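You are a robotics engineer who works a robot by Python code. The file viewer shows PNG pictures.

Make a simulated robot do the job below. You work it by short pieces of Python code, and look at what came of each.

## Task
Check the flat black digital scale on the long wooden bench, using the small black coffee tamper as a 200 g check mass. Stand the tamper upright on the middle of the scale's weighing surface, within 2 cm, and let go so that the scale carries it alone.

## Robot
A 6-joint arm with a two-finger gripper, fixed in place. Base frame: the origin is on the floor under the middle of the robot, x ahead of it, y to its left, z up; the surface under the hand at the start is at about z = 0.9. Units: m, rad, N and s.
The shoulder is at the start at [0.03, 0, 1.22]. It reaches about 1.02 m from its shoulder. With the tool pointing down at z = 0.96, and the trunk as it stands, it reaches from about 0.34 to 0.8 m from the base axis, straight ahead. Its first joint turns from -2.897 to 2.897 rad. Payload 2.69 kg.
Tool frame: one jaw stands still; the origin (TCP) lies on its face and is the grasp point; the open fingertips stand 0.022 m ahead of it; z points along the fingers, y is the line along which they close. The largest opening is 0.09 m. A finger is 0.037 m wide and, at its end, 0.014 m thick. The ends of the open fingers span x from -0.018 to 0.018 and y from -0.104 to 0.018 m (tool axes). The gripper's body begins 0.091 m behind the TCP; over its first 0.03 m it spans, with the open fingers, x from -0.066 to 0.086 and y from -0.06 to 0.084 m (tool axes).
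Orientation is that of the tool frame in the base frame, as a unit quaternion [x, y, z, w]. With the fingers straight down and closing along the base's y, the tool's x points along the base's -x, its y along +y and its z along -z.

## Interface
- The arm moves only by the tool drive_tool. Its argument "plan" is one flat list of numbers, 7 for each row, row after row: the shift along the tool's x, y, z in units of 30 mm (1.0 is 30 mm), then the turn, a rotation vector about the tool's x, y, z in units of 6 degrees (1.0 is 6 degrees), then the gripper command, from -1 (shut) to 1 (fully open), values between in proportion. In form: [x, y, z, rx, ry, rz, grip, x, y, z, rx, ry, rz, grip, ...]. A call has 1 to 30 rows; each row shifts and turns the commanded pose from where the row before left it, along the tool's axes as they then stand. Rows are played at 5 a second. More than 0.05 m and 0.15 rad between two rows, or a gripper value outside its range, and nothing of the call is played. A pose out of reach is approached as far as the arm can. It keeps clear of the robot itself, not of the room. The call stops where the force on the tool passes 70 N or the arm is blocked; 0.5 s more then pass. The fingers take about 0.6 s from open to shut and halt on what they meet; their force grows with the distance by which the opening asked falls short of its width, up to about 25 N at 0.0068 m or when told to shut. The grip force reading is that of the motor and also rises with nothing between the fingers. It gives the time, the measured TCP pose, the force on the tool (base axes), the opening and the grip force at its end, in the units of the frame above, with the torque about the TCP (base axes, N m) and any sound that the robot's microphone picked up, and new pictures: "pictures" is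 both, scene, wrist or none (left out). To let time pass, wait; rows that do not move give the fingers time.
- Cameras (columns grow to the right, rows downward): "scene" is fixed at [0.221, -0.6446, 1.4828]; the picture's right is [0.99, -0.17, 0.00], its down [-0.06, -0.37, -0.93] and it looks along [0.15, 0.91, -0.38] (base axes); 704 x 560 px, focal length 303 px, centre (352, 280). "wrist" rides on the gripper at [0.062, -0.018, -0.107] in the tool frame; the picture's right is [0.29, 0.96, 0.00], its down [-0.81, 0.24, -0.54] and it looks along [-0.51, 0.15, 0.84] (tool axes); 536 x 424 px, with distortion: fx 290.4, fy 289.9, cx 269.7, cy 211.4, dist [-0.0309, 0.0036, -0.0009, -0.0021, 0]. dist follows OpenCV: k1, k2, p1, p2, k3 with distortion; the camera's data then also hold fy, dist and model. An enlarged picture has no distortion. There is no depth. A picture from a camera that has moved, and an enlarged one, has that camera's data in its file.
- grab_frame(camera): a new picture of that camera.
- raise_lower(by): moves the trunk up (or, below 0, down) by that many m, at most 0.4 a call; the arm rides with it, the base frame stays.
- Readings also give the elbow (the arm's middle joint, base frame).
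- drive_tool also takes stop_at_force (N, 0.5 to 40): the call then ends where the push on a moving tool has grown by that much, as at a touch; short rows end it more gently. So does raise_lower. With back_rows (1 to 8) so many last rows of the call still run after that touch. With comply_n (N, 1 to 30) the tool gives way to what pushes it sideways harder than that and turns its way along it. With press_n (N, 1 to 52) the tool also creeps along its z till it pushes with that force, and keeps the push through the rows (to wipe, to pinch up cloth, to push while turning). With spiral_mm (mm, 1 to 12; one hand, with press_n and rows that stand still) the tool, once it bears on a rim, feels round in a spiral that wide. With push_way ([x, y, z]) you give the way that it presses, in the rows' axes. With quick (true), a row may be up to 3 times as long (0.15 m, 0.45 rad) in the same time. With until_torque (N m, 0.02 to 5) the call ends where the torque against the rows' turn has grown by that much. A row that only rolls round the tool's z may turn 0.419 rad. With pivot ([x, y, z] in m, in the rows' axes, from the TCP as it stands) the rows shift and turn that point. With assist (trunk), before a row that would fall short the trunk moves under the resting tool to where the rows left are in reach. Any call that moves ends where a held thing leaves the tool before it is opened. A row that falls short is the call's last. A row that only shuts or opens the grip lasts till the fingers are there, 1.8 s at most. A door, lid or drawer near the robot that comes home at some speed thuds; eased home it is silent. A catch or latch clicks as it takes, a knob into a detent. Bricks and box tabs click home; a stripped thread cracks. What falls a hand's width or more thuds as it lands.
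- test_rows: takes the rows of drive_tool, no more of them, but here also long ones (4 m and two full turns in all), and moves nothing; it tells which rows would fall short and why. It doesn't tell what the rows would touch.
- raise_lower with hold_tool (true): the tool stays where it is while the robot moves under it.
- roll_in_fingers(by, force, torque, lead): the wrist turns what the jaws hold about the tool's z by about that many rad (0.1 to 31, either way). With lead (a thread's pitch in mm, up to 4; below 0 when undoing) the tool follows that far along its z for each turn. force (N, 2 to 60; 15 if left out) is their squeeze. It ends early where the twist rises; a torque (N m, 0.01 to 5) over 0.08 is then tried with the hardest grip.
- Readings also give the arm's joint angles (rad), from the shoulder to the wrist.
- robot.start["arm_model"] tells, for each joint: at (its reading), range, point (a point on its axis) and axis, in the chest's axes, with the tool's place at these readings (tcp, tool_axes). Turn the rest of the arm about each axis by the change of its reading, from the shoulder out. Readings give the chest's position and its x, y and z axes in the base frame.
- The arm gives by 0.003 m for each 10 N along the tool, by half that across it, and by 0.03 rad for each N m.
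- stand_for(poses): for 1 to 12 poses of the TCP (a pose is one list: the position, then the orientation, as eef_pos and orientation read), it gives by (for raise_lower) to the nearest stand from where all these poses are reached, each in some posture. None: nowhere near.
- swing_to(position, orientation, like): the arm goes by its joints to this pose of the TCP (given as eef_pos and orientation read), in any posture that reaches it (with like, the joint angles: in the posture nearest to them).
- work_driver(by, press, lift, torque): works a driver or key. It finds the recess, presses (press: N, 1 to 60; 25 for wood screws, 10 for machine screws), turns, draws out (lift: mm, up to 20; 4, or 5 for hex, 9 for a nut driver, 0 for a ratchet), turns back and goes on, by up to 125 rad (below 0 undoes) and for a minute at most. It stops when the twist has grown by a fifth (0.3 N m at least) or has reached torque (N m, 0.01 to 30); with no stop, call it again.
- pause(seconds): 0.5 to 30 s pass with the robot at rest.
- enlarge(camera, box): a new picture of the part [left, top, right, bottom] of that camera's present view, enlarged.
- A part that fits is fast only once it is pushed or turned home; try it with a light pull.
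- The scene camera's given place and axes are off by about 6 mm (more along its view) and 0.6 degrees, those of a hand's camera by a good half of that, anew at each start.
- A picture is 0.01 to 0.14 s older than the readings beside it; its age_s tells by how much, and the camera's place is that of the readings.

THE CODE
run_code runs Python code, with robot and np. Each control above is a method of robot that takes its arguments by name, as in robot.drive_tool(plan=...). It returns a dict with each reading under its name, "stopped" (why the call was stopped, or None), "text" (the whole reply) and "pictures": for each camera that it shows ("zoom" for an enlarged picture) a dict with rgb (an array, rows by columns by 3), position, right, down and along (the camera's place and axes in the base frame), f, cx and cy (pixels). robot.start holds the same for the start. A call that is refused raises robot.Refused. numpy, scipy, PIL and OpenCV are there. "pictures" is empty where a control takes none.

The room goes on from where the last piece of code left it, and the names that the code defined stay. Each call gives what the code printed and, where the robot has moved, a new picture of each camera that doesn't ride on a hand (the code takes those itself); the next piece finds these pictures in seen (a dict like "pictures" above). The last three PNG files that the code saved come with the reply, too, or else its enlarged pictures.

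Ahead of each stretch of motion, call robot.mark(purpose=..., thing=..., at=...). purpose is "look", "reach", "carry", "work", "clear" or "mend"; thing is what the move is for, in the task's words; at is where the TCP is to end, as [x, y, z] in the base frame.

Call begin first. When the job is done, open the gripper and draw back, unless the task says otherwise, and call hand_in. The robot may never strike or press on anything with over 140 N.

Request:
begin()

```text
The code runs in /workdir/runs/start0.
time_s: 0.0
eef_pos: [0.4642, 0.0058, 1.1456]
orientation: [0.0, 1.0, 0.0, -0.001]
contact_force: [0.1, 0.2, 1.0]
wrist_torque: [0.03, 0.0, 0.0]
width: 0.0899
gripper_force: 0.0
joint angles: [-0.016, 0.22, 0.0, 2.087, 0.0, 0.834, 0.016]
elbow: [0.158, 0.0021, 1.6072]
trunk travel left (down, up): [-0.289, 0.251]
chest position: [0.0032, 0.0002, 1.2198]
chest axes: [[1.0, 0.0, -0.0023], [0.0, 1.0, 0.0], [0.0023, 0.0, 1.0]]
at 0 s; pictures: scene
```

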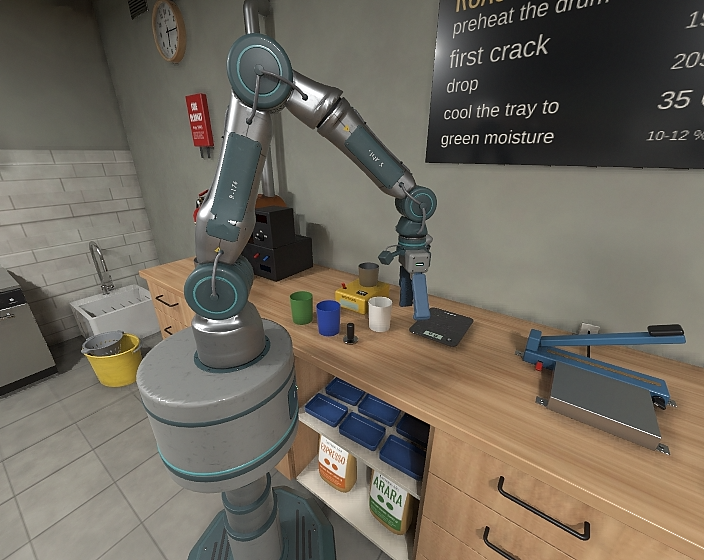

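```python
from PIL import Image
print(robot.start.keys())
print(robot.start['arm_model'])
z=robot.enlarge(camera='scene',box=[280,250,490,370])
print(z['text'])
Image.fromarray(z['pictures']['zoom']['rgb']).save('a.png')
z1=robot.enlarge(camera='scene',box=[320,305,380,355])
Image.fromarray(z1['pictures']['zoom']['rgb']).save('b.png')
w=robot.grab_frame(camera='wrist')
print(w['text'])
Image.fromarray(w['pictures']['wrist']['rgb']).save('c.png')
print({k:v for k,v in w['pictures']['wrist'].items() if k!='rgb'})
```

```text
dict_keys(['stopped', 'text', 'time_s', 'eef_pos', 'orientation', 'contact_force', 'wrist_torque', 'width', 'gripper_force', 'joint angles', 'elbow', 'trunk travel left (down, up)', 'chest position', 'chest axes', 'pictures', 'arm_model'])
{'at': [-0.01501, 0.21956, 0.0, 2.08741, -0.00017, 0.83339, 0.01501], 'range': [[-2.86234, 2.86234], [-1.46608, 2.05949], [0.0, 0.0], [0.03491, 2.56563], [-2.86234, 2.86234], [-2.00713, 2.00713], [-3.00197, 3.00197]], 'point': [[0.0276, 0.0, -0.1724], [0.0272, 0.0, 0.0007], [0.0534, 0.0004, 0.1196], [0.1532, 0.0019, 0.3883], [0.2686, 0.0036, 0.3374], [0.4577, 0.0064, 0.1669], [0.4579, 0.0064, 0.0969]], 'axis': [[0.0023, 0.0, -1.0], [-0.0149, 0.9999, 0.0], [0.0, 0.0, 0.0], [-0.0149, 0.9999, 0.0], [0.7425, 0.0111, -0.6697], [-0.015, 0.9999, -0.0001], [0.0035, -0.0001, -1.0]], 'slides': [False, False, False, False, False, False, False], 'tcp': [0.4585, 0.0064, -0.0711], 'tool_axes': [[-1.0, 0.0, -0.0035], [0.0, 1.0, -0.0001], [0.0035, -0.0001, -1.0]]}
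3.35 times; it has an f, cx and cy of its own
taken
{'position': array([ 0.4025, -0.012 ,  1.2532]), 'right': array([-2.873e-01,  9.578e-01, -3.000e-04]), 'down': array([0.809 , 0.2428, 0.5354]), 'along': array([ 0.5128,  0.1536, -0.8447]), 'f': 290.4, 'cx': 269.7, 'cy': 211.4, 'fy': 289.9, 'dist': array([-0.0309,  0.0036, -0.0009, -0.0021,  0.    ]), 'model': 'radial', 'age_s': 0.088}
at 0 s; pictures: a.png, b.png, c.png
```

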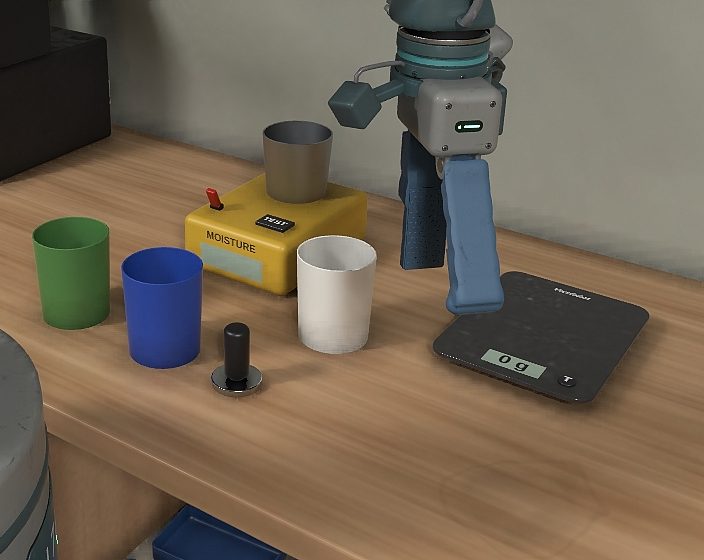

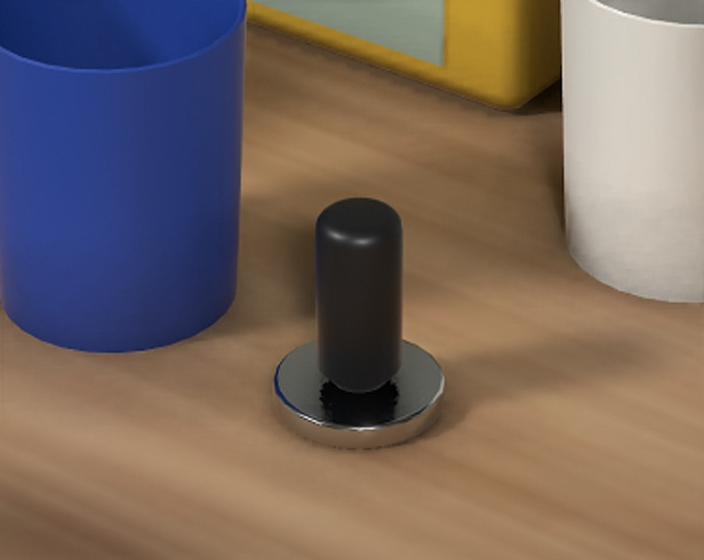

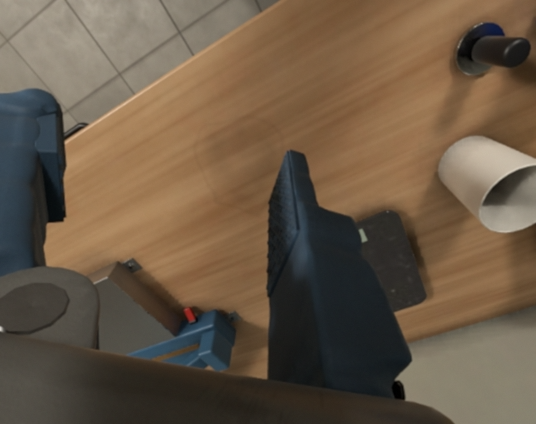

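```python
def cam(p): return {k:v for k,v in p.items() if k!='rgb'}
sT=z1['pictures']['zoom']; sA=z['pictures']['zoom']; w0=w['pictures']['wrist']
wT=robot.enlarge(camera='wrist',box=[440,10,536,86])['pictures']['zoom']
Image.fromarray(wT['rgb']).save('a.png')
sS=robot.enlarge(camera='scene',box=[402,292,482,356])['pictures']['zoom']
Image.fromarray(sS['rgb']).save('b.png')
wS=robot.enlarge(camera='wrist',box=[310,195,470,322])['pictures']['zoom']
Image.fromarray(wS['rgb']).save('c.png')
for p in (sT,wT,sS,wS): print(cam(p),p['rgb'].shape)
```

```text
{'position': array([ 0.221 , -0.6446,  1.4828]), 'right': array([ 0.9861, -0.1661,  0.    ]), 'down': array([-0.0623, -0.3698, -0.927 ]), 'along': array([ 0.154 ,  0.9141, -0.375 ]), 'f': 3398.6, 'cx': 374.4, 'cy': -280.0, 'age_s': 0.1} (560, 704, 3)
{'position': array([ 0.4025, -0.012 ,  1.2532]), 'right': array([-2.873e-01,  9.578e-01, -3.000e-04]), 'down': array([0.809 , 0.2428, 0.5354]), 'along': array([ 0.5128,  0.1536, -0.8447]), 'f': 1488.6, 'cx': -890.4, 'cy': 1075.3, 'age_s': 0.088} (421, 536, 3)
{'position': array([ 0.221 , -0.6446,  1.4828]), 'right': array([ 0.9861, -0.1661,  0.    ]), 'down': array([-0.0623, -0.3698, -0.927 ]), 'along': array([ 0.154 ,  0.9141, -0.375 ]), 'f': 2655.1, 'cx': -435.5, 'cy': -105.0, 'age_s': 0.1} (560, 704, 3)
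{'position': array([ 0.4025, -0.012 ,  1.2532]), 'right': array([-2.873e-01,  9.578e-01, -3.000e-04]), 'down': array([0.809 , 0.2428, 0.5354]), 'along': array([ 0.5128,  0.1536, -0.8447]), 'f': 940.2, 'cx': -129.6, 'cy': 53.7, 'age_s': 0.088} (421, 536, 3)
at 0 s; pictures: a.png, b.png, c.png
```

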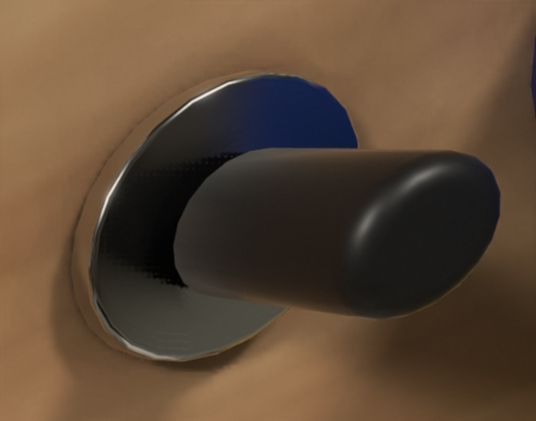

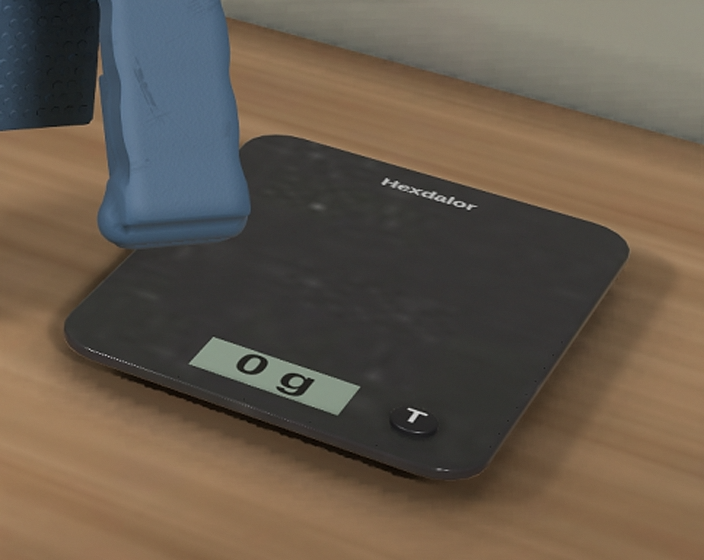

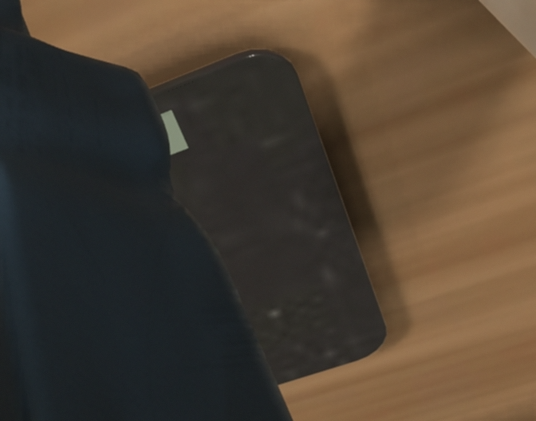

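```python
import cv2
def ray(p,u,v):
    if 'dist' in p:
        K=np.array([[p['f'],0,p['cx']],[0,p['fy'],p['cy']],[0,0,1]])
        a,b=cv2.undistortPoints(np.array([[[u,v]]],float),K,np.array(p['dist']))[0,0]
    else: a,b=(u-p['cx'])/p['f'],(v-p['cy'])/p['f']
    d=np.array(p['along'])+a*np.array(p['right'])+b*np.array(p['down'])
    return np.array(p['position']),d/np.linalg.norm(d)
def onz(p,u,v,z):
    o,d=ray(p,u,v); return o+d*(z-o[2])/d[2]
def tri(*rs):
    A=np.zeros((3,3));b=np.zeros(3)
    for o,d in rs:
        M=np.eye(3)-np.outer(d,d);A+=M;b+=M@o
    x=np.linalg.solve(A,b)
    return x.round(4),[round(float(np.linalg.norm(np.cross(x-o,d))),4) for o,d in rs]
def proj(p,X):
    d=np.array(X)-p['position'];c=np.array([d@p['right'],d@p['down'],d@p['along']])
    return np.array([p['cx']+p['f']*c[0]/c[2],p['cy']+p['f']*c[1]/c[2]])
np.set_printoptions(precision=4,suppress=True)
print('top',tri(ray(sT,359,215),ray(wT,437,232)))
print('disc',tri(ray(sT,360,383),ray(wT,226,217)))
print('disp back left',tri(ray(sS,213,337),ray(wS,188,149)))
print('disp front left',tri(ray(sS,189,363),ray(wS,171,110)))
print('spot',tri(ray(sS,318,207),ray(wS,274,314)))
for zz in (0.91,0.92):
  print(zz)
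  for u,v in [(52,338),(262,127),(643,238),(468,487),(213,337),(189,363),(360,386),(338,415),(414,417),(428,194)]:
    print((u,v),onz(sS,u,v,zz))
for n,(u,v) in dict(white=(334,333),blue=(165,348),green=(78,311)).items(): print(n,onz(sA,u,v,0.9))
```

```text
top (array([0.3565, 0.1871, 0.9903]), [0.0002, 0.0002])
disc (array([0.3565, 0.1909, 0.9324]), [0.0011, 0.0011])
disp back left (array([0.6108, 0.1915, 0.9349]), [0.0067, 0.0067])
disp front left (array([0.5936, 0.1742, 0.9359]), [0.0069, 0.0069])
spot (array([0.6963, 0.2845, 0.9316]), [0.0079, 0.0079])
0.91
(52, 338) [0.5721 0.2442 0.91  ]
(262, 127) [0.733  0.4082 0.91  ]
(643, 238) [0.8537 0.2803 0.91  ]
(468, 487) [0.6894 0.1187 0.91  ]
(213, 337) [0.6371 0.2341 0.91  ]
(189, 363) [0.6199 0.217  0.91  ]
(360, 386) [0.6801 0.1898 0.91  ]
(338, 415) [0.6626 0.1718 0.91  ]
(414, 417) [0.691  0.1656 0.91  ]
(428, 194) [0.7798 0.3333 0.91  ]
0.92
(52, 338) [0.566  0.2287 0.92  ]
(262, 127) [0.7241 0.3899 0.92  ]
(643, 238) [0.8427 0.2641 0.92  ]
(468, 487) [0.6812 0.1054 0.92  ]
(213, 337) [0.6298 0.2187 0.92  ]
(189, 363) [0.613 0.202 0.92 ]
(360, 386) [0.672  0.1752 0.92  ]
(338, 415) [0.6549 0.1576 0.92  ]
(414, 417) [0.6828 0.1515 0.92  ]
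(428, 194) [0.7701 0.3162 0.92  ]
white [0.4862 0.3096 0.9   ]
blue [0.2978 0.3093 0.9   ]
green [0.2063 0.4069 0.9   ]
at 0 s; pictures: none, as the robot has not moved
```

```python
from scipy.spatial.transform import Rotation as R, Slerp
for n,(b,t,wd) in dict(white=((334,333),(336,252),80),blue=((165,348),(162,266),81)).items():
    B=onz(sA,*b,0.92); o,d=ray(sA,*t); s=np.linalg.norm(B[:2]-o[:2])/np.linalg.norm(d[:2]); T=o+s*d
    print(n,B,T,wd/sA['f']*((T-o)@sA['along']))
Rdown=R.from_quat([0,1,0,0])
def yawR(deg): return R.from_euler('z',deg,degrees=True)*Rdown
def g_of(wd): return float(np.clip(wd/0.09*2-1,-1,1))
def rows_from(poses,grips,p0,R0):
    out=[];p,Rc=np.array(p0,float),R0
    for (pn,Rn),g in zip(poses,grips):
        out+=list(Rc.inv().apply(pn-p)/0.03)+list((Rc.inv()*Rn).as_rotvec()/np.radians(6))+[g]
        p,Rc=pn,Rn
    return [float(x) for x in out]
def ease(t): return t*t*(3-2*t)
def line(st,p1,R1,g0,g1,n):
    p0=np.array(st['eef_pos']);R0=R.from_quat(st['orientation'])
    sl=Slerp([0,1],R.concatenate([R0,R1]));s=ease(np.arange(1,n+1)/n)
    return rows_from([(p0+(np.array(p1)-p0)*a,sl(a)) for a in s],[g0+(g1-g0)*a for a in s],p0,R0)
st=robot.start
Rg=yawR(-30); ty=Rg.apply([0,1,0]); print(ty)
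tam=np.array([0.3565,0.189,0])
pre=tam+ty*0.02+[0,0,1.055]
plan=line(st,pre,Rg,1,g_of(0.06),10)
print(pre,robot.test_rows(plan=plan)['text'])
print(robot.stand_for(poses=[list(pre)+list(Rg.as_quat()),list(tam+ty*0.014+[0,0,0.968])+list(Rg.as_quat()),[0.70,0.24,0.985]+list(Rg.as_quat()),[0.70,0.24,1.1]+list(Rg.as_quat())])['text'])
```

```text
white [0.4771 0.2769 0.92  ] [0.476  0.2772 1.0166] 0.08309804543494412
blue [0.2951 0.2766 0.92  ] [0.2948 0.2766 1.0159] 0.08189640307291307
[0.5   0.866 0.   ]
[0.3665 0.2063 1.055 ] every row is in reach
by: 0.0
at 0 s; pictures: scene
```

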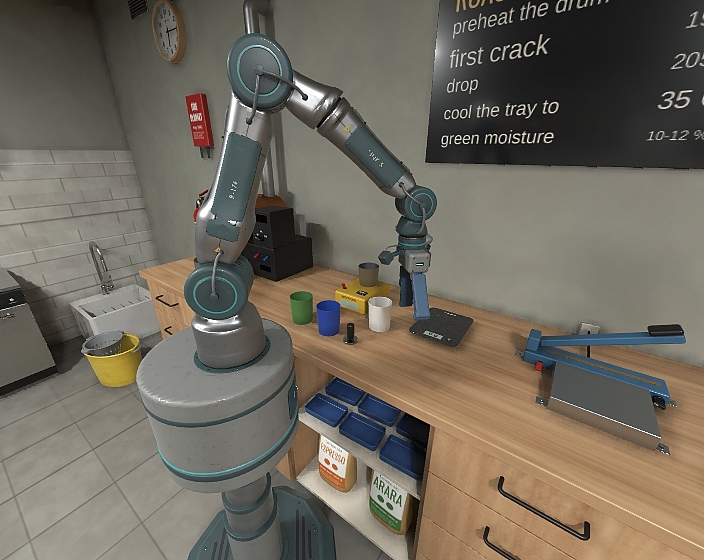

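```python
robot.mark(purpose='reach',thing='small black coffee tamper',at=[float(x) for x in pre])
st=robot.drive_tool(plan=plan,pictures='both')
print(st['text'])
w1=st['pictures']['wrist'];print(cam(w1))
Image.fromarray(w1['rgb']).resize((1072,848),Image.LANCZOS).save('a.png')
sS2=robot.enlarge(camera='scene',box=[402,292,482,356])['pictures']['zoom']
Image.fromarray(sS2['rgb']).save('b.png')
sB=robot.enlarge(camera='scene',box=[290,250,416,350])['pictures']['zoom']
Image.fromarray(sB['rgb']).save('c.png')
```

```text
time_s: 3.4
eef_pos: [0.3653, 0.2063, 1.0568]
orientation: [0.258, 0.966, -0.001, 0.001]
contact_force: [1.0, 0.5, -0.4]
wrist_torque: [0.01, 0.0, -0.01]
width: 0.06
gripper_force: 0.0
joint angles: [-0.553, 0.307, 0.0, 2.285, -0.009, 0.546, 1.082]
elbow: [0.166, 0.0873, 1.5959]
joints allow a turn about the tool's z of: [1.92, -4.014]
trunk travel left (down, up): [-0.289, 0.251]
chest position: [0.0018, 0.0006, 1.2181]
chest axes: [[1.0, 0.0, -0.002], [0.0, 1.0, -0.0009], [0.002, 0.0009, 1.0]]
{'position': array([0.3014, 0.2196, 1.165 ]), 'right': array([ 0.2267,  0.9739, -0.0015]), 'down': array([ 0.8207, -0.1902,  0.5389]), 'along': array([ 0.5245, -0.1234, -0.8424]), 'f': 290.4, 'cx': 269.7, 'cy': 211.4, 'fy': 289.9, 'dist': array([-0.0309,  0.0036, -0.0009, -0.0021,  0.    ]), 'model': 'radial', 'age_s': 0.094}
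at 3 s; pictures: scene, a.png, b.png, c.png
```

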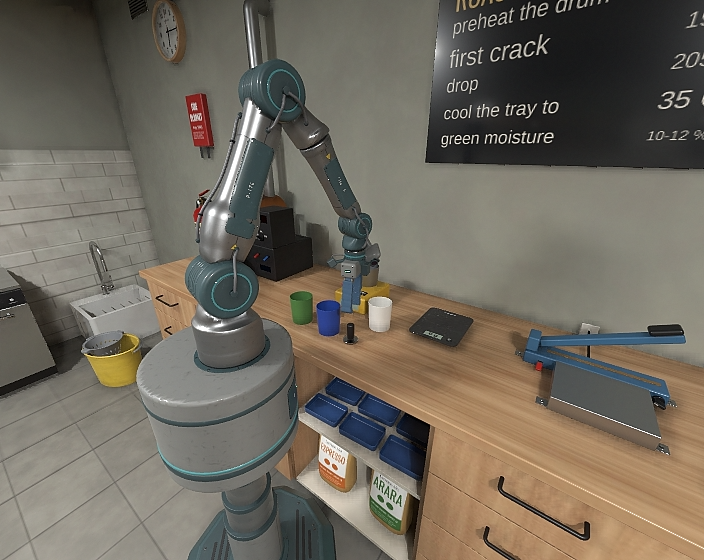

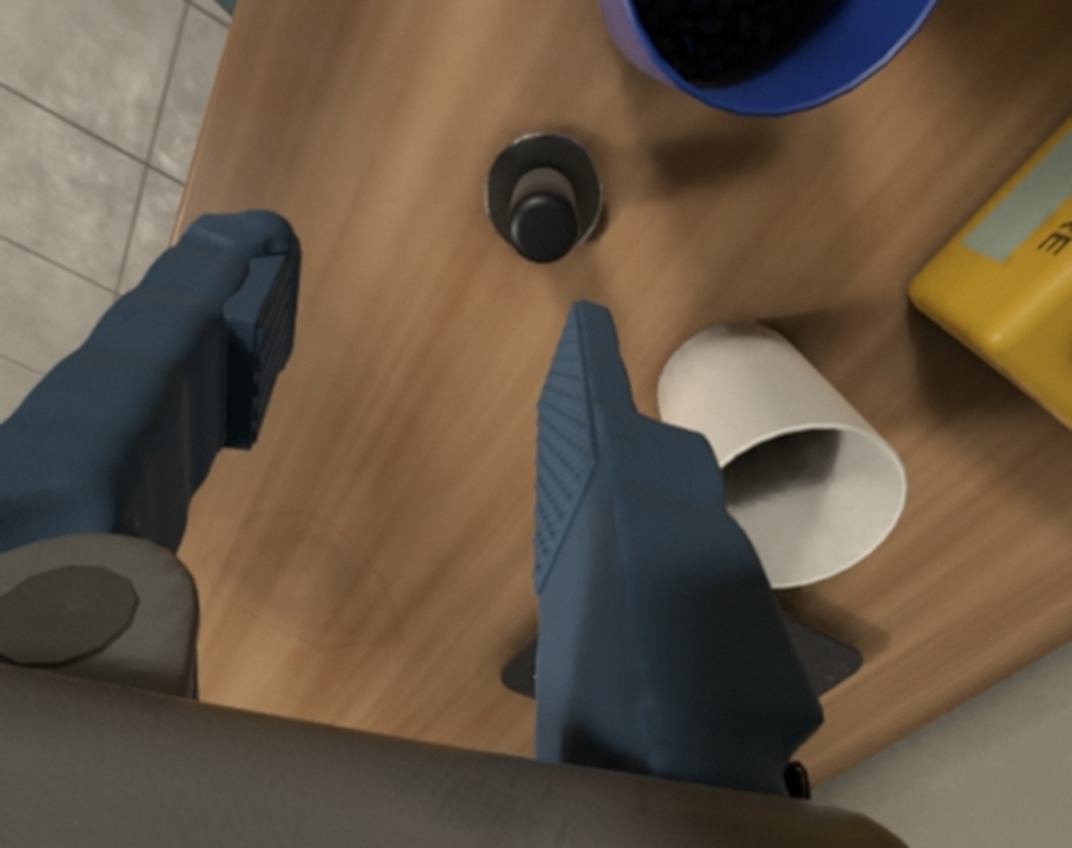

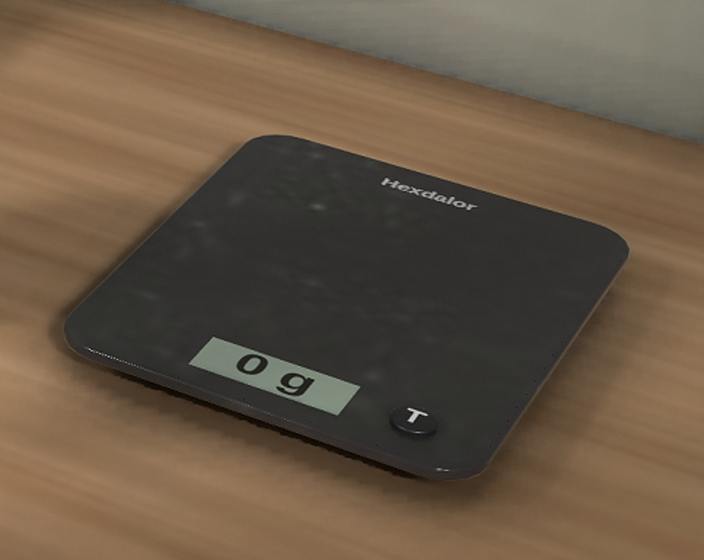

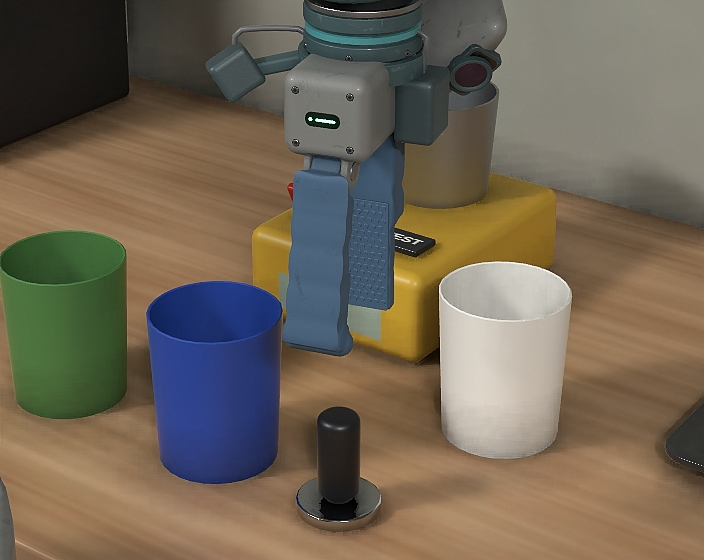

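```python
wT1=robot.enlarge(camera='wrist',box=[225,60,321,136])['pictures']['zoom']
Image.fromarray(wT1['rgb']).save('a.png')
wS1=robot.enlarge(camera='wrist',box=[240,250,440,408])['pictures']['zoom']
Image.fromarray(wS1['rgb']).save('b.png')
print('top',tri(ray(w1,272,115),ray(wT,437,232)),tri(ray(w1,272,115),ray(sT,359,215)))
print('disc',tri(ray(w1,272,96),ray(wT,226,217)),tri(ray(w1,272,96),ray(sT,360,383)))
```

```text
top (array([0.3515, 0.2091, 0.9616]), [0.0002, 0.0002]) (array([0.3545, 0.2098, 0.9753]), [0.006, 0.006])
disc (array([0.3509, 0.21  , 0.903 ]), [0.0003, 0.0003]) (array([0.3543, 0.2101, 0.918 ]), [0.0064, 0.0064])
at 3 s; pictures: a.png, b.png
```

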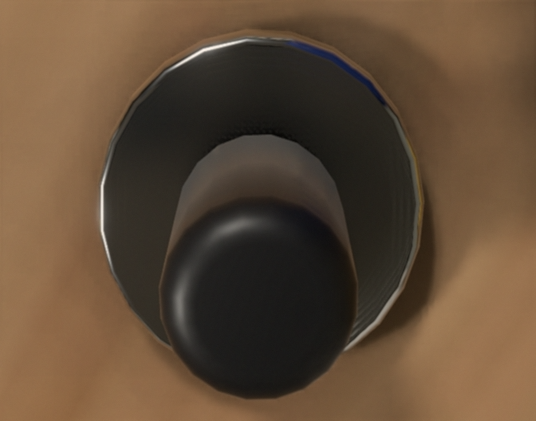

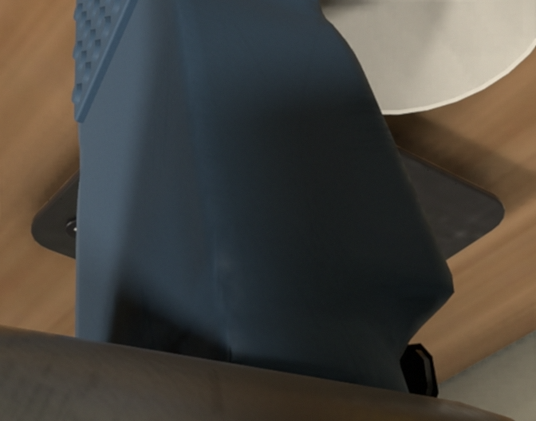

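```python
sF=robot.enlarge(camera='scene',box=[325,275,381,320])['pictures']['zoom']
im=sF['rgb'].copy()
P=np.array(st['eef_pos']);Rt=R.from_quat(st['orientation'])
for q in ([-0.0185,0,0.022],[0.0185,0,0.022],[-0.0185,-0.06,0.022],[0.0185,-0.06,0.022]):
    uv=proj(sF,P+Rt.apply(q));print(q,uv);cv2.circle(im,tuple(int(a) for a in uv),3,(255,0,0),-1)
Image.fromarray(im).save('a.png')
im=sS['rgb'].copy()
P0=np.array(robot.start['eef_pos']);R0=R.from_quat(robot.start['orientation'])
for q in ([-0.0185,0,0.022],[0.0185,0,0.022]):
    uv=proj(sS,P0+R0.apply(q));print(q,uv,proj(sA,P0+R0.apply(q)))
wF=robot.enlarge(camera='wrist',box=[230,130,470,320])['pictures']['zoom']
im=wF['rgb'].copy()
for q in ([-0.0185,0,0.022],[0.0185,0,0.022],[0,0,0]):
    uv=proj(wF,P+Rt.apply(q));print(q,uv);cv2.circle(im,tuple(int(a) for a in uv),2,(255,0,0),-1)
Image.fromarray(im).resize((1072,842),Image.LANCZOS).save('b.png')
Image.fromarray(w0['rgb']).resize((1072,848),Image.LANCZOS).save('c.png')
print(im.shape)
```

```text
[-0.0185, 0, 0.022] [411.6104 431.304 ]
[0.0185, 0, 0.022] [276.2235 408.3949]
[-0.0185, -0.06, 0.022] [329.1571 539.7089]
[0.0185, -0.06, 0.022] [187.1757 514.0966]
[-0.0185, 0, 0.022] [ 81.9937 157.8865] [439.6774 280.1248]
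[0.0185, 0, 0.022] [-40.9551 167.6315] [392.5696 283.8586]
[-0.0185, 0, 0.022] [ 73.7632 178.717 ]
[0.0185, 0, 0.022] [121.3851  39.6901]
[0, 0, 0] [ 97.1466 162.9784]
(421, 536, 3)
at 3 s; pictures: a.png, b.png, c.png
```

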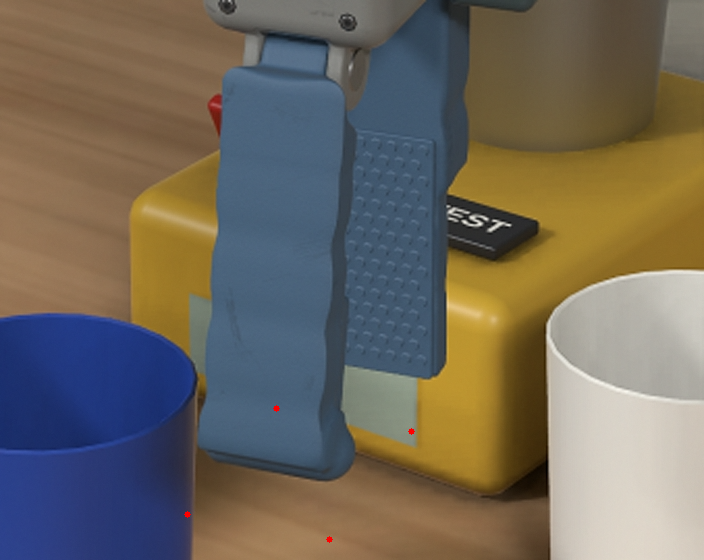

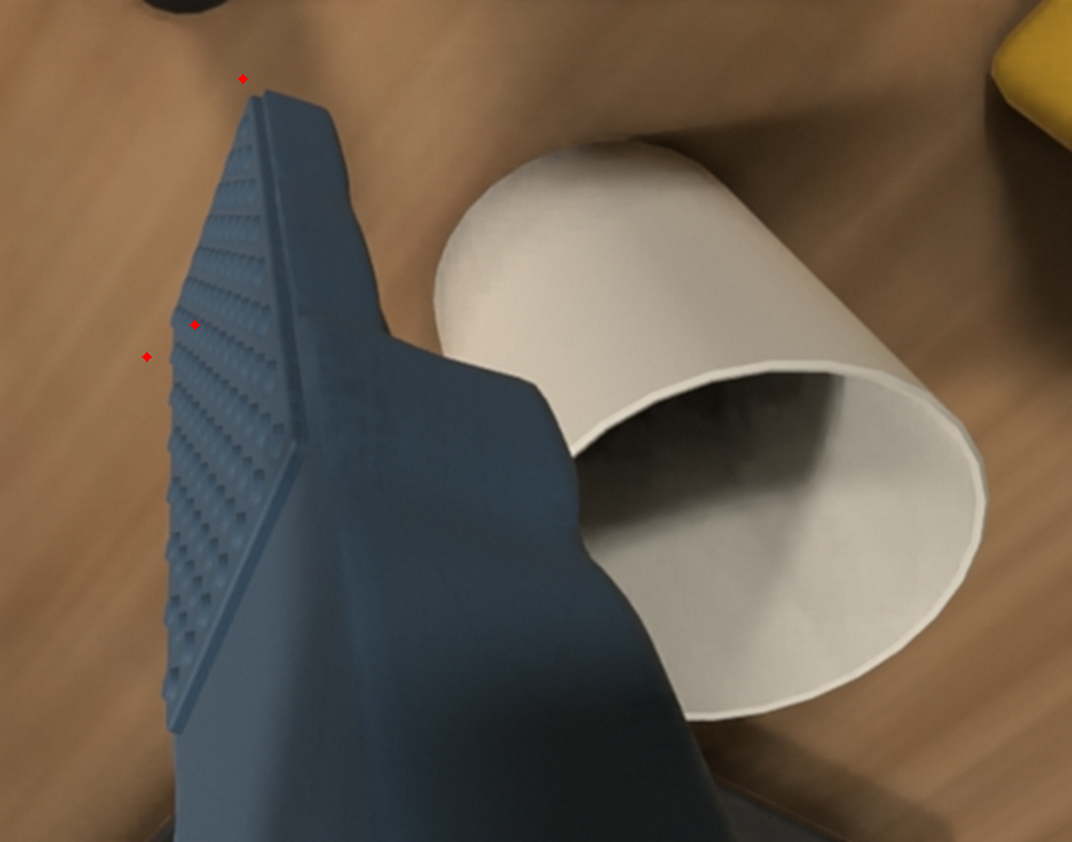

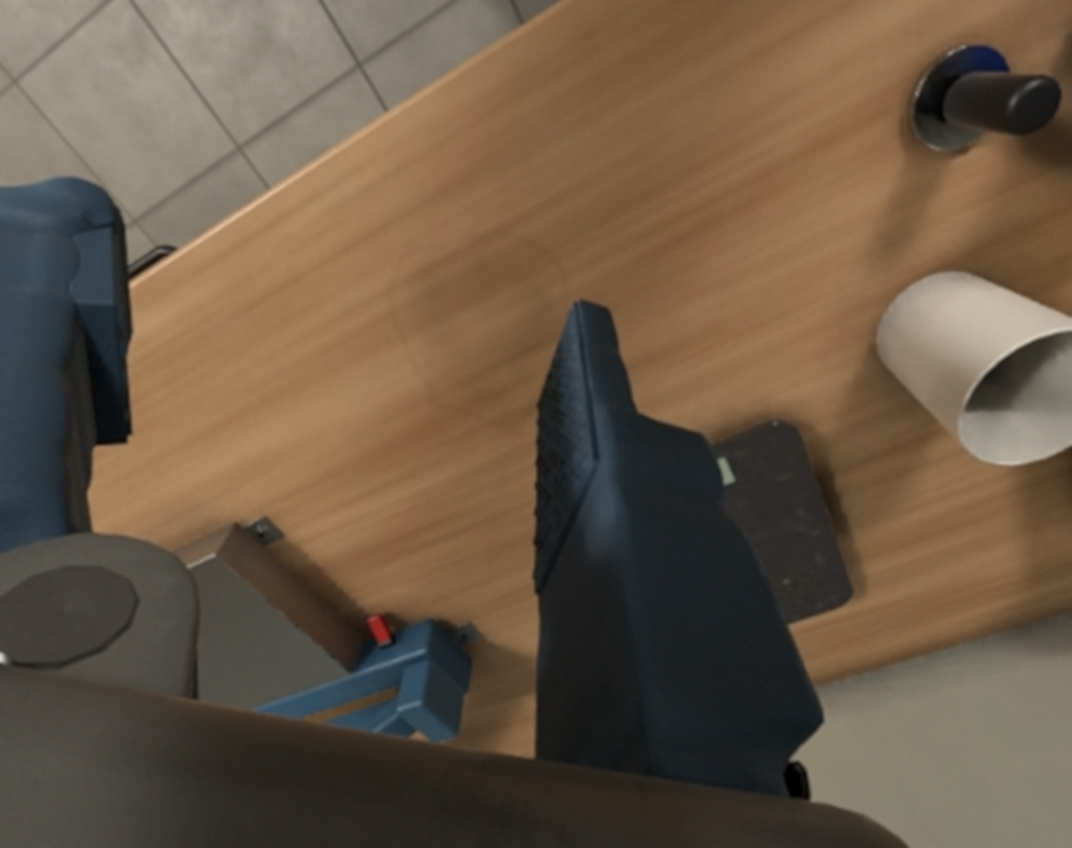

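```python
from scipy.optimize import least_squares
def corr_s(p,e):
    q=dict(p);Rr=R.from_rotvec(e[3:6]);q['position']=np.array(p['position'])+e[:3]
    for k in('right','down','along'): q[k]=Rr.apply(np.array(p[k]))
    return q
def corr_w(p,e,Rt):
    return corr_s(p,np.r_[Rt.apply(e[:3]),Rt.apply(e[3:6])])
def ang(p,uv,X):
    o,d=ray(p,*uv);v=(X-o)/np.linalg.norm(X-o);return (v-d)
def rr_sd(X,s):
    cx,cy,zz,th,a,b,r=s;c,sn=np.cos(th),np.sin(th)
    d=X[:2]-[cx,cy];q=np.abs([c*d[0]+sn*d[1],-sn*d[0]+c*d[1]])-[a-r,b-r]
    return np.linalg.norm(np.maximum(q,0))+min(max(q),0)-r
P1,R1=P.copy(),Rt
scale_pts={'sS':[(70,313),(100,283),(150,234),(200,186),(245,143),(275,134),(310,139),(400,163),(500,191),(600,221),(629,245),(600,295),(560,356),(520,418),(490,461),(450,474),(400,460),(300,424),(200,389),(90,351),(65,330)],
 'wS':[(155,87),(200,68),(240,52),(265,49),(292,64),(320,146),(350,228),(380,311),(385,338),(368,355),(330,367),(285,382)],
 'wS1':[(76,173),(50,201),(32,226),(42,247),(72,257),(402,148),(450,173),(490,193),(504,209),(495,226),(450,258)]}
cup_pts={'wF':[(x/2,y/2) for x,y in [(575,446),(640,400),(720,369),(800,360),(880,371),(950,411),(986,490),(965,580),(900,650),(800,703),(700,720)]],
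 'w0':[(x/2-.25,y/2-.25) for x,y in [(1068,328),(1020,345),(980,378),(958,425),(975,455),(1010,465),(1060,452)]],
 'sB':[(439,291),(460,270),(505,262),(550,270),(572,292),(552,314),(506,322),(460,313)]}
def views(x):
    es,ew=x[:6],x[6:12]
    V={k:corr_s(globals()[k],es) for k in('sT','sS','sB','sF','sA')}
    V.update({k:corr_w(globals()[k],ew,R0) for k in('w0','wT','wS')})
    V.update({k:corr_w(globals()[k],ew,R1) for k in('w1','wT1','wS1','wF')})
    return V
def res(x):
    V=views(x);r=list(x[:3]/0.006)+list(x[3:6]/0.008)+list(x[6:9]/0.003)+list(x[9:12]/0.005)
    tx,ty_,zt,zd=x[12:16];s=x[16:23];cup=x[23:27]
    for k,uv in(('sT',(359,215)),('wT',(437,232)),('wT1',(260,305))): r+=list(ang(V[k],uv,np.array([tx,ty_,zt]))/0.002)
    for k,uv in(('sT',(360,383)),('wT',(226,217)),('wT1',(260,208))): r+=list(ang(V[k],uv,np.array([tx,ty_,zd]))/0.002)
    for k,L in scale_pts.items():
        for uv in L: r.append(rr_sd(onz(V[k],*uv,s[2]),s)/0.0015)
    for k,L in cup_pts.items():
        for uv in L: r.append((np.linalg.norm(onz(V[k],*uv,cup[2])[:2]-cup[:2])-cup[3])/0.001)
    for a,k,b in(((213,337),'wS',(188,149)),((189,363),'wS',(171,110)),((318,207),'wS',(274,314))):
        r+=list((onz(V['sS'],*a,s[2])-onz(V[k],*b,s[2]))[:2]/0.001)
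    r+=list(ang(V['sF'],(433,379),P1+R1.apply([-0.018,0.001,0.022]))/0.002)
    r+=list(ang(V['sA'],(402,269),P0+R0.apply([0.018,0.001,0.022]))/0.003)
    return np.array(r)
x0=np.r_[np.zeros(12),0.352,0.209,0.962,0.903,0.71,0.26,0.91,0.78,0.11,0.085,0.02,0.48,0.3,1.0,0.04]
sol=least_squares(res,x0,x_scale=0.01);x=sol.x
sd=np.sqrt(np.diag(np.linalg.inv(sol.jac.T@sol.jac)))
print(sol.cost,len(sol.fun));print('cams',x[:12]);print('tamper',x[12:16],sd[12:16]);print('scale',x[16:23],sd[16:23]);print('cup',x[23:27])
print(sol.fun.round(1))
V=views(x);T=np.array([x[12],x[13],x[14]-0.005])
print('handle dia',87/V['sT']['f']*((T-V['sT']['position'])@V['sT']['along']),197/V['wT1']['f']*((T-V['wT1']['position'])@V['wT1']['along']))
T[2]=x[15]
print('disc dia',173/V['sT']['f']*((T-V['sT']['position'])@V['sT']['along']),328/V['wT1']['f']*((T-V['wT1']['position'])@V['wT1']['along']))
s=x[16:23];ax=np.array([np.cos(s[3]),np.sin(s[3])]);ay=np.array([-ax[1],ax[0]])
for uv in [(213,337),(189,363),(360,386),(338,415),(414,420),(428,194)]:
    d=onz(V['sS'],*uv,s[2])[:2]-s[:2];print(uv,d@ax,d@ay)
```

```text
16.526196808988292 112
cams [-0.0032 -0.0019 -0.0006 -0.0112  0.0049  0.0035 -0.0014  0.0016 -0.001
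  0.0035  0.      0.0001]
tamper [0.353  0.2092 0.9626 0.9048] [0.0014 0.0016 0.002  0.0021]
scale [0.6905 0.2335 0.9127 0.7873 0.111  0.0851 0.0214] [0.0013 0.0013 0.002  0.0062 0.0006 0.0006 0.0018]
cup [0.4711 0.2825 0.9973 0.0415]
[-0.5 -0.3 -0.1 -1.4  0.6  0.4 -0.5  0.5 -0.3  0.7  0.   0.   0.1  0.1
  0.2  0.3  0.2  0.1 -0.5  0.1 -0.1  0.1  0.3  0.4  0.2 -0.3 -0.2  0.2
 -0.2  0.   0.3  0.4  0.3 -0.1 -0.5 -0.1  0.   0.8  0.9 -0.  -0.4 -0.3
 -0.   0.3  0.2  1.3  0.3 -0.4 -0.8 -0.8 -0.1  0.2  0.4  0.4  0.7  0.3
 -0.5 -0.4 -0.4  0.1  0.  -0.9 -0.4  0.1 -0.2 -1.1  0.3 -0.4  0.8  0.1
 -0.1 -0.7 -0.4  0.7 -0.   0.3  0.4  0.2  0.1 -0.2 -0.7 -0.2 -0.2  0.
 -0.2 -0.  -0.5 -0.6  0.2 -1.  -0.2  0.4  0.2 -1.4  0.3  1.9  0.5 -0.6
  0.4  1.  -1.  -0.   0.2  1.  -1.4 -1.2  0.7 -0.1  0.1 -0.4  0.2  0. ]
handle dia 0.025639901701817937 0.02526549207918545
disc dia 0.05202252569274952 0.051289108001617116
(213, 337) -0.07197172855043084 0.03139341976013279
(189, 363) -0.09513541545263315 0.03155816724869279
(360, 386) -0.0723398533111682 -0.02862345163243518
(338, 415) -0.09630028316117967 -0.02885278023035745
(414, 420) -0.08300879622112362 -0.053399129718673416
(428, 194) 0.09151186125986088 0.0007979119297130355
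at 3 s; pictures: none, as the robot has not moved
```

```python
tam=np.array([x[12],x[13],0])
grasp=tam+ty*0.0145+[0,0,0.943]
via=tam+ty*0.020
p0=np.array(st['eef_pos']);Rc=R.from_quat(st['orientation'])
n=9;poses=[]
for i in range(1,n+1):
    t=i/n
    p=p0+(via-p0)*ease(min(1,t/0.45))+(grasp-via)*ease(np.clip((t-0.6)/0.4,0,1))
    p[2]=p0[2]+(grasp[2]-p0[2])*ease(t)
    poses.append((p,Rg))
print(np.array([p for p,_ in poses]))
plan=rows_from(poses,[g_of(0.06)]*n,p0,Rc)
tr=robot.test_rows(plan=plan)['text'];print(tr)
assert 'every row' in tr
robot.mark(purpose='reach',thing='small black coffee tamper',at=[float(a) for a in grasp])
st=robot.drive_tool(plan=plan,pictures='wrist')
print(st['text'])
w2=st['pictures']['wrist']
Image.fromarray(w2['rgb']).resize((1072,848),Image.LANCZOS).save('a.png')
sB2=robot.enlarge(camera='scene',box=[300,275,400,355])['pictures']['zoom']
Image.fromarray(sB2['rgb']).save('b.png')
```

```text
[[0.3649 0.2094 1.0529]
 [0.3642 0.2162 1.0424]
 [0.3634 0.2232 1.0273]
 [0.363  0.2265 1.0093]
 [0.363  0.2265 0.9905]
 [0.3628 0.2262 0.9725]
 [0.3618 0.2246 0.9574]
 [0.3608 0.2227 0.9469]
 [0.3602 0.2218 0.943 ]]
every row is in reach
time_s: 5.5
eef_pos: [0.359, 0.2223, 0.9404]
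orientation: [0.259, 0.966, 0.001, 0.0]
contact_force: [0.2, -0.5, -0.4]
wrist_torque: [-0.01, -0.02, -0.03]
width: 0.06
gripper_force: 0.1
joint angles: [-0.593, 0.599, 0.0, 2.29, 0.002, 0.25, 1.114]
elbow: [0.2456, 0.1456, 1.5317]
joints allow a turn about the tool's z of: [1.92, -4.014]
trunk travel left (down, up): [-0.289, 0.251]
chest position: [0.0041, 0.0022, 1.2197]
chest axes: [[1.0, 0.0, -0.0025], [0.0, 1.0, -0.0014], [0.0025, 0.0014, 1.0]]
at 6 s; pictures: scene, a.png, b.png
```

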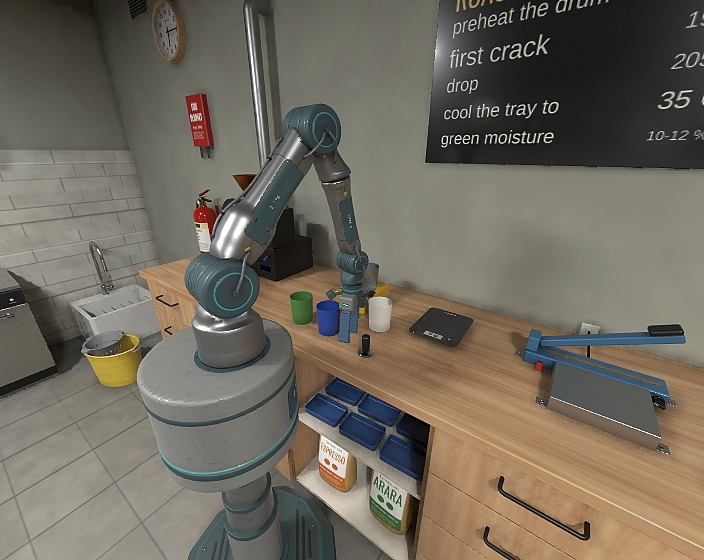

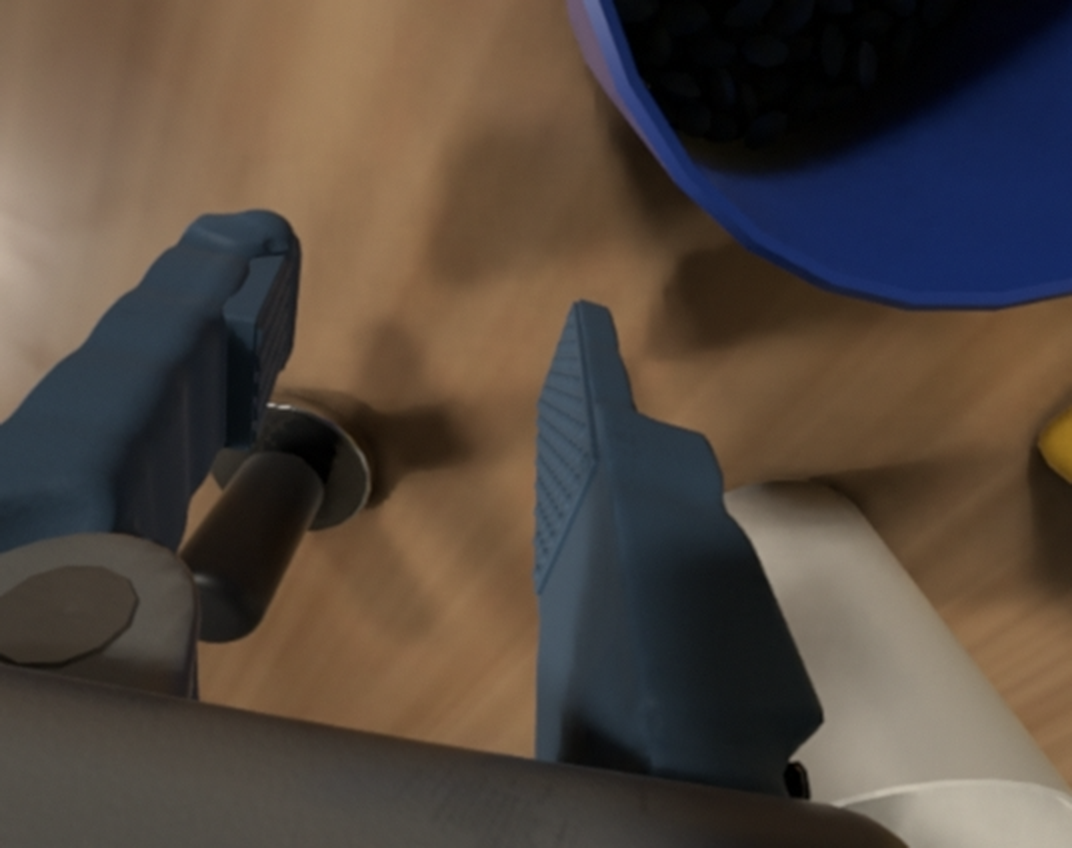

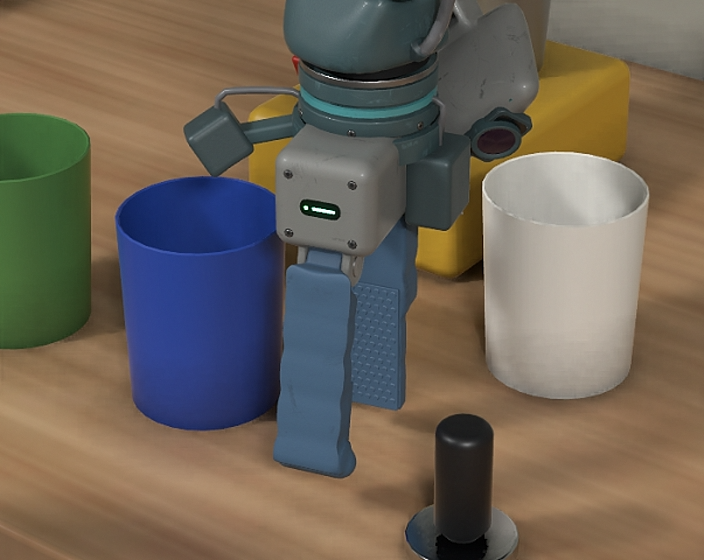

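```python
P2=np.array(st['eef_pos']);R2=R.from_quat(st['orientation'])
sT2=robot.enlarge(camera='scene',box=[330,318,390,368])['pictures']['zoom']
Image.fromarray(sT2['rgb']).save('a.png')
wT2=robot.enlarge(camera='wrist',box=[50,185,240,335])['pictures']['zoom']
Image.fromarray(wT2['rgb']).save('b.png')
sA2=robot.enlarge(camera='scene',box=[280,250,490,370])['pictures']['zoom']
Image.fromarray(sA2['rgb']).save('c.png')
```

```text
at 6 s; pictures: a.png, b.png, c.png
```

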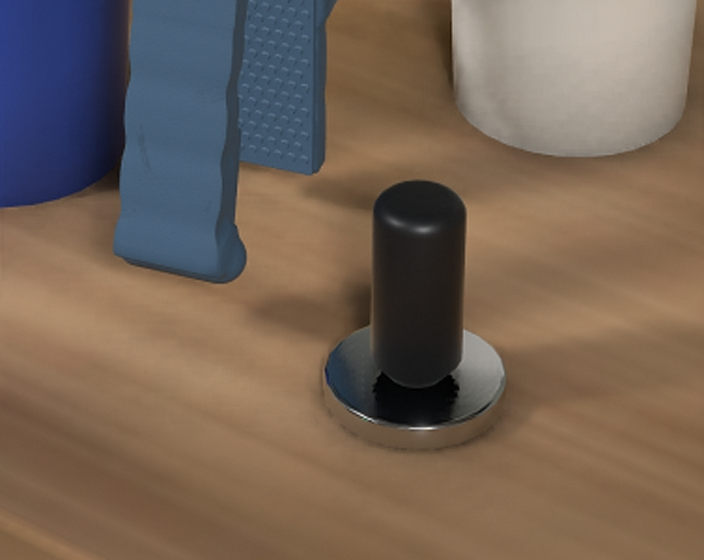

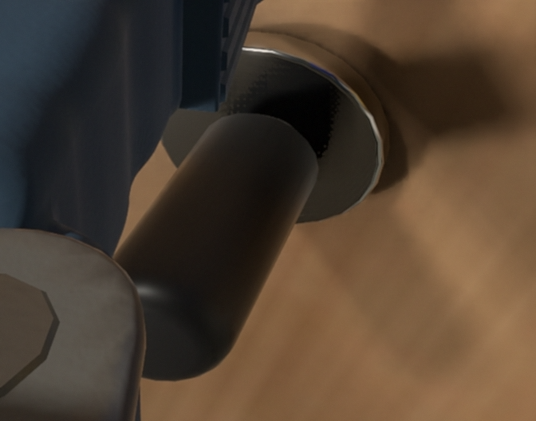

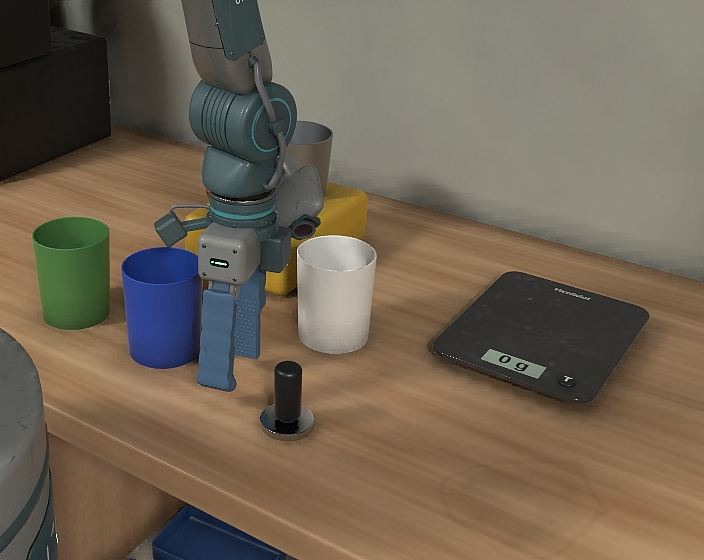

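```python
es,ew=x[:6],x[6:12]
a=corr_s(sT2,es);b=corr_w(wT2,ew,R2)
print('scene top',onz(a,420,199,x[14]),'scene disc',onz(a,415,376,x[15]))
print('wrist disc',onz(b,271,135,x[15]),tri(ray(a,415,376),ray(b,271,135)))
pts=np.array([onz(b,*uv,x[15])[:2] for uv in [(245,48),(290,56),(340,81),(372,120),(382,160),(368,193),(335,215),(300,223),(178,166),(162,138)]])
f=least_squares(lambda c:np.linalg.norm(pts-c[:2],axis=1)-c[2],[0.39,0.14,0.025]);print(f.x,f.fun)
print('tool',R2.inv().apply(np.r_[f.x[:2],0.94]-P2))
```

```text
scene top [0.3887 0.1325 0.9626] scene disc [0.3879 0.1315 0.9048]
wrist disc [0.3863 0.1367 0.9048] (array([0.3883, 0.1348, 0.9022]), [0.0004, 0.0004])
[0.3881 0.136  0.0246] [ 0.0001 -0.0001  0.0001 -0.0001  0.0001 -0.     -0.0002  0.0002 -0.0001
  0.0001]
tool [-0.0684 -0.0602  0.0002]
at 6 s; pictures: none, as the robot has not moved
```

```python
tam=np.array([0.388,0.135,0])
grasp=tam+ty*0.015+[0,0,0.944]
tx=Rg.apply([1,0,0]);d=grasp-P2;dx,dy=d@tx,d@ty
n=8;poses=[]
for i in range(1,n+1):
    t=i/n
    p=P2+ty*((dy+0.007)*ease(min(1,t/0.55))-0.007*ease(np.clip((t-0.55)/0.45,0,1)))+tx*dx*ease(np.clip((t-0.12)/0.88,0,1))
    p[2]=P2[2]+d[2]*ease(min(1,t/0.4))
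    poses.append((p,Rg));print(Rg.inv().apply(tam-p)[:2])
plan=rows_from(poses,[g_of(0.06)]*n,P2,R2)
tr=robot.test_rows(plan=plan)['text'];print(tr)
assert 'every row' in tr
robot.mark(purpose='mend',thing='small black coffee tamper',at=[float(a) for a in grasp])
st=robot.drive_tool(plan=plan,pictures='wrist')
print(st['text'])
w3=st['pictures']['wrist']
Image.fromarray(w3['rgb']).resize((1072,848),Image.LANCZOS).save('a.png')
sB3=robot.enlarge(camera='scene',box=[315,290,415,370])['pictures']['zoom']
Image.fromarray(sB3['rgb']).save('b.png')
```

```text
[-0.0688 -0.056 ]
[-0.0647 -0.0442]
[-0.0548 -0.0314]
[-0.0414 -0.0229]
[-0.0268 -0.0215]
[-0.0135 -0.0191]
[-0.0038 -0.0163]
[ 0.    -0.015]
every row is in reach
time_s: 7.5
eef_pos: [0.3959, 0.1479, 0.9463]
orientation: [0.259, 0.966, 0.002, 0.0]
contact_force: [-0.3, -0.1, -0.4]
wrist_torque: [0.0, 0.05, -0.02]
width: 0.06
gripper_force: 0.0
joint angles: [-0.382, 0.581, 0.0, 2.299, 0.009, 0.257, 0.895]
elbow: [0.2659, 0.0935, 1.5373]
joints allow a turn about the tool's z of: [2.094, -3.84]
trunk travel left (down, up): [-0.289, 0.251]
chest position: [0.0034, 0.0005, 1.2206]
chest axes: [[1.0, 0.0, -0.0025], [0.0, 1.0, -0.0008], [0.0025, 0.0008, 1.0]]
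at 7 s; pictures: scene, a.png, b.png
```

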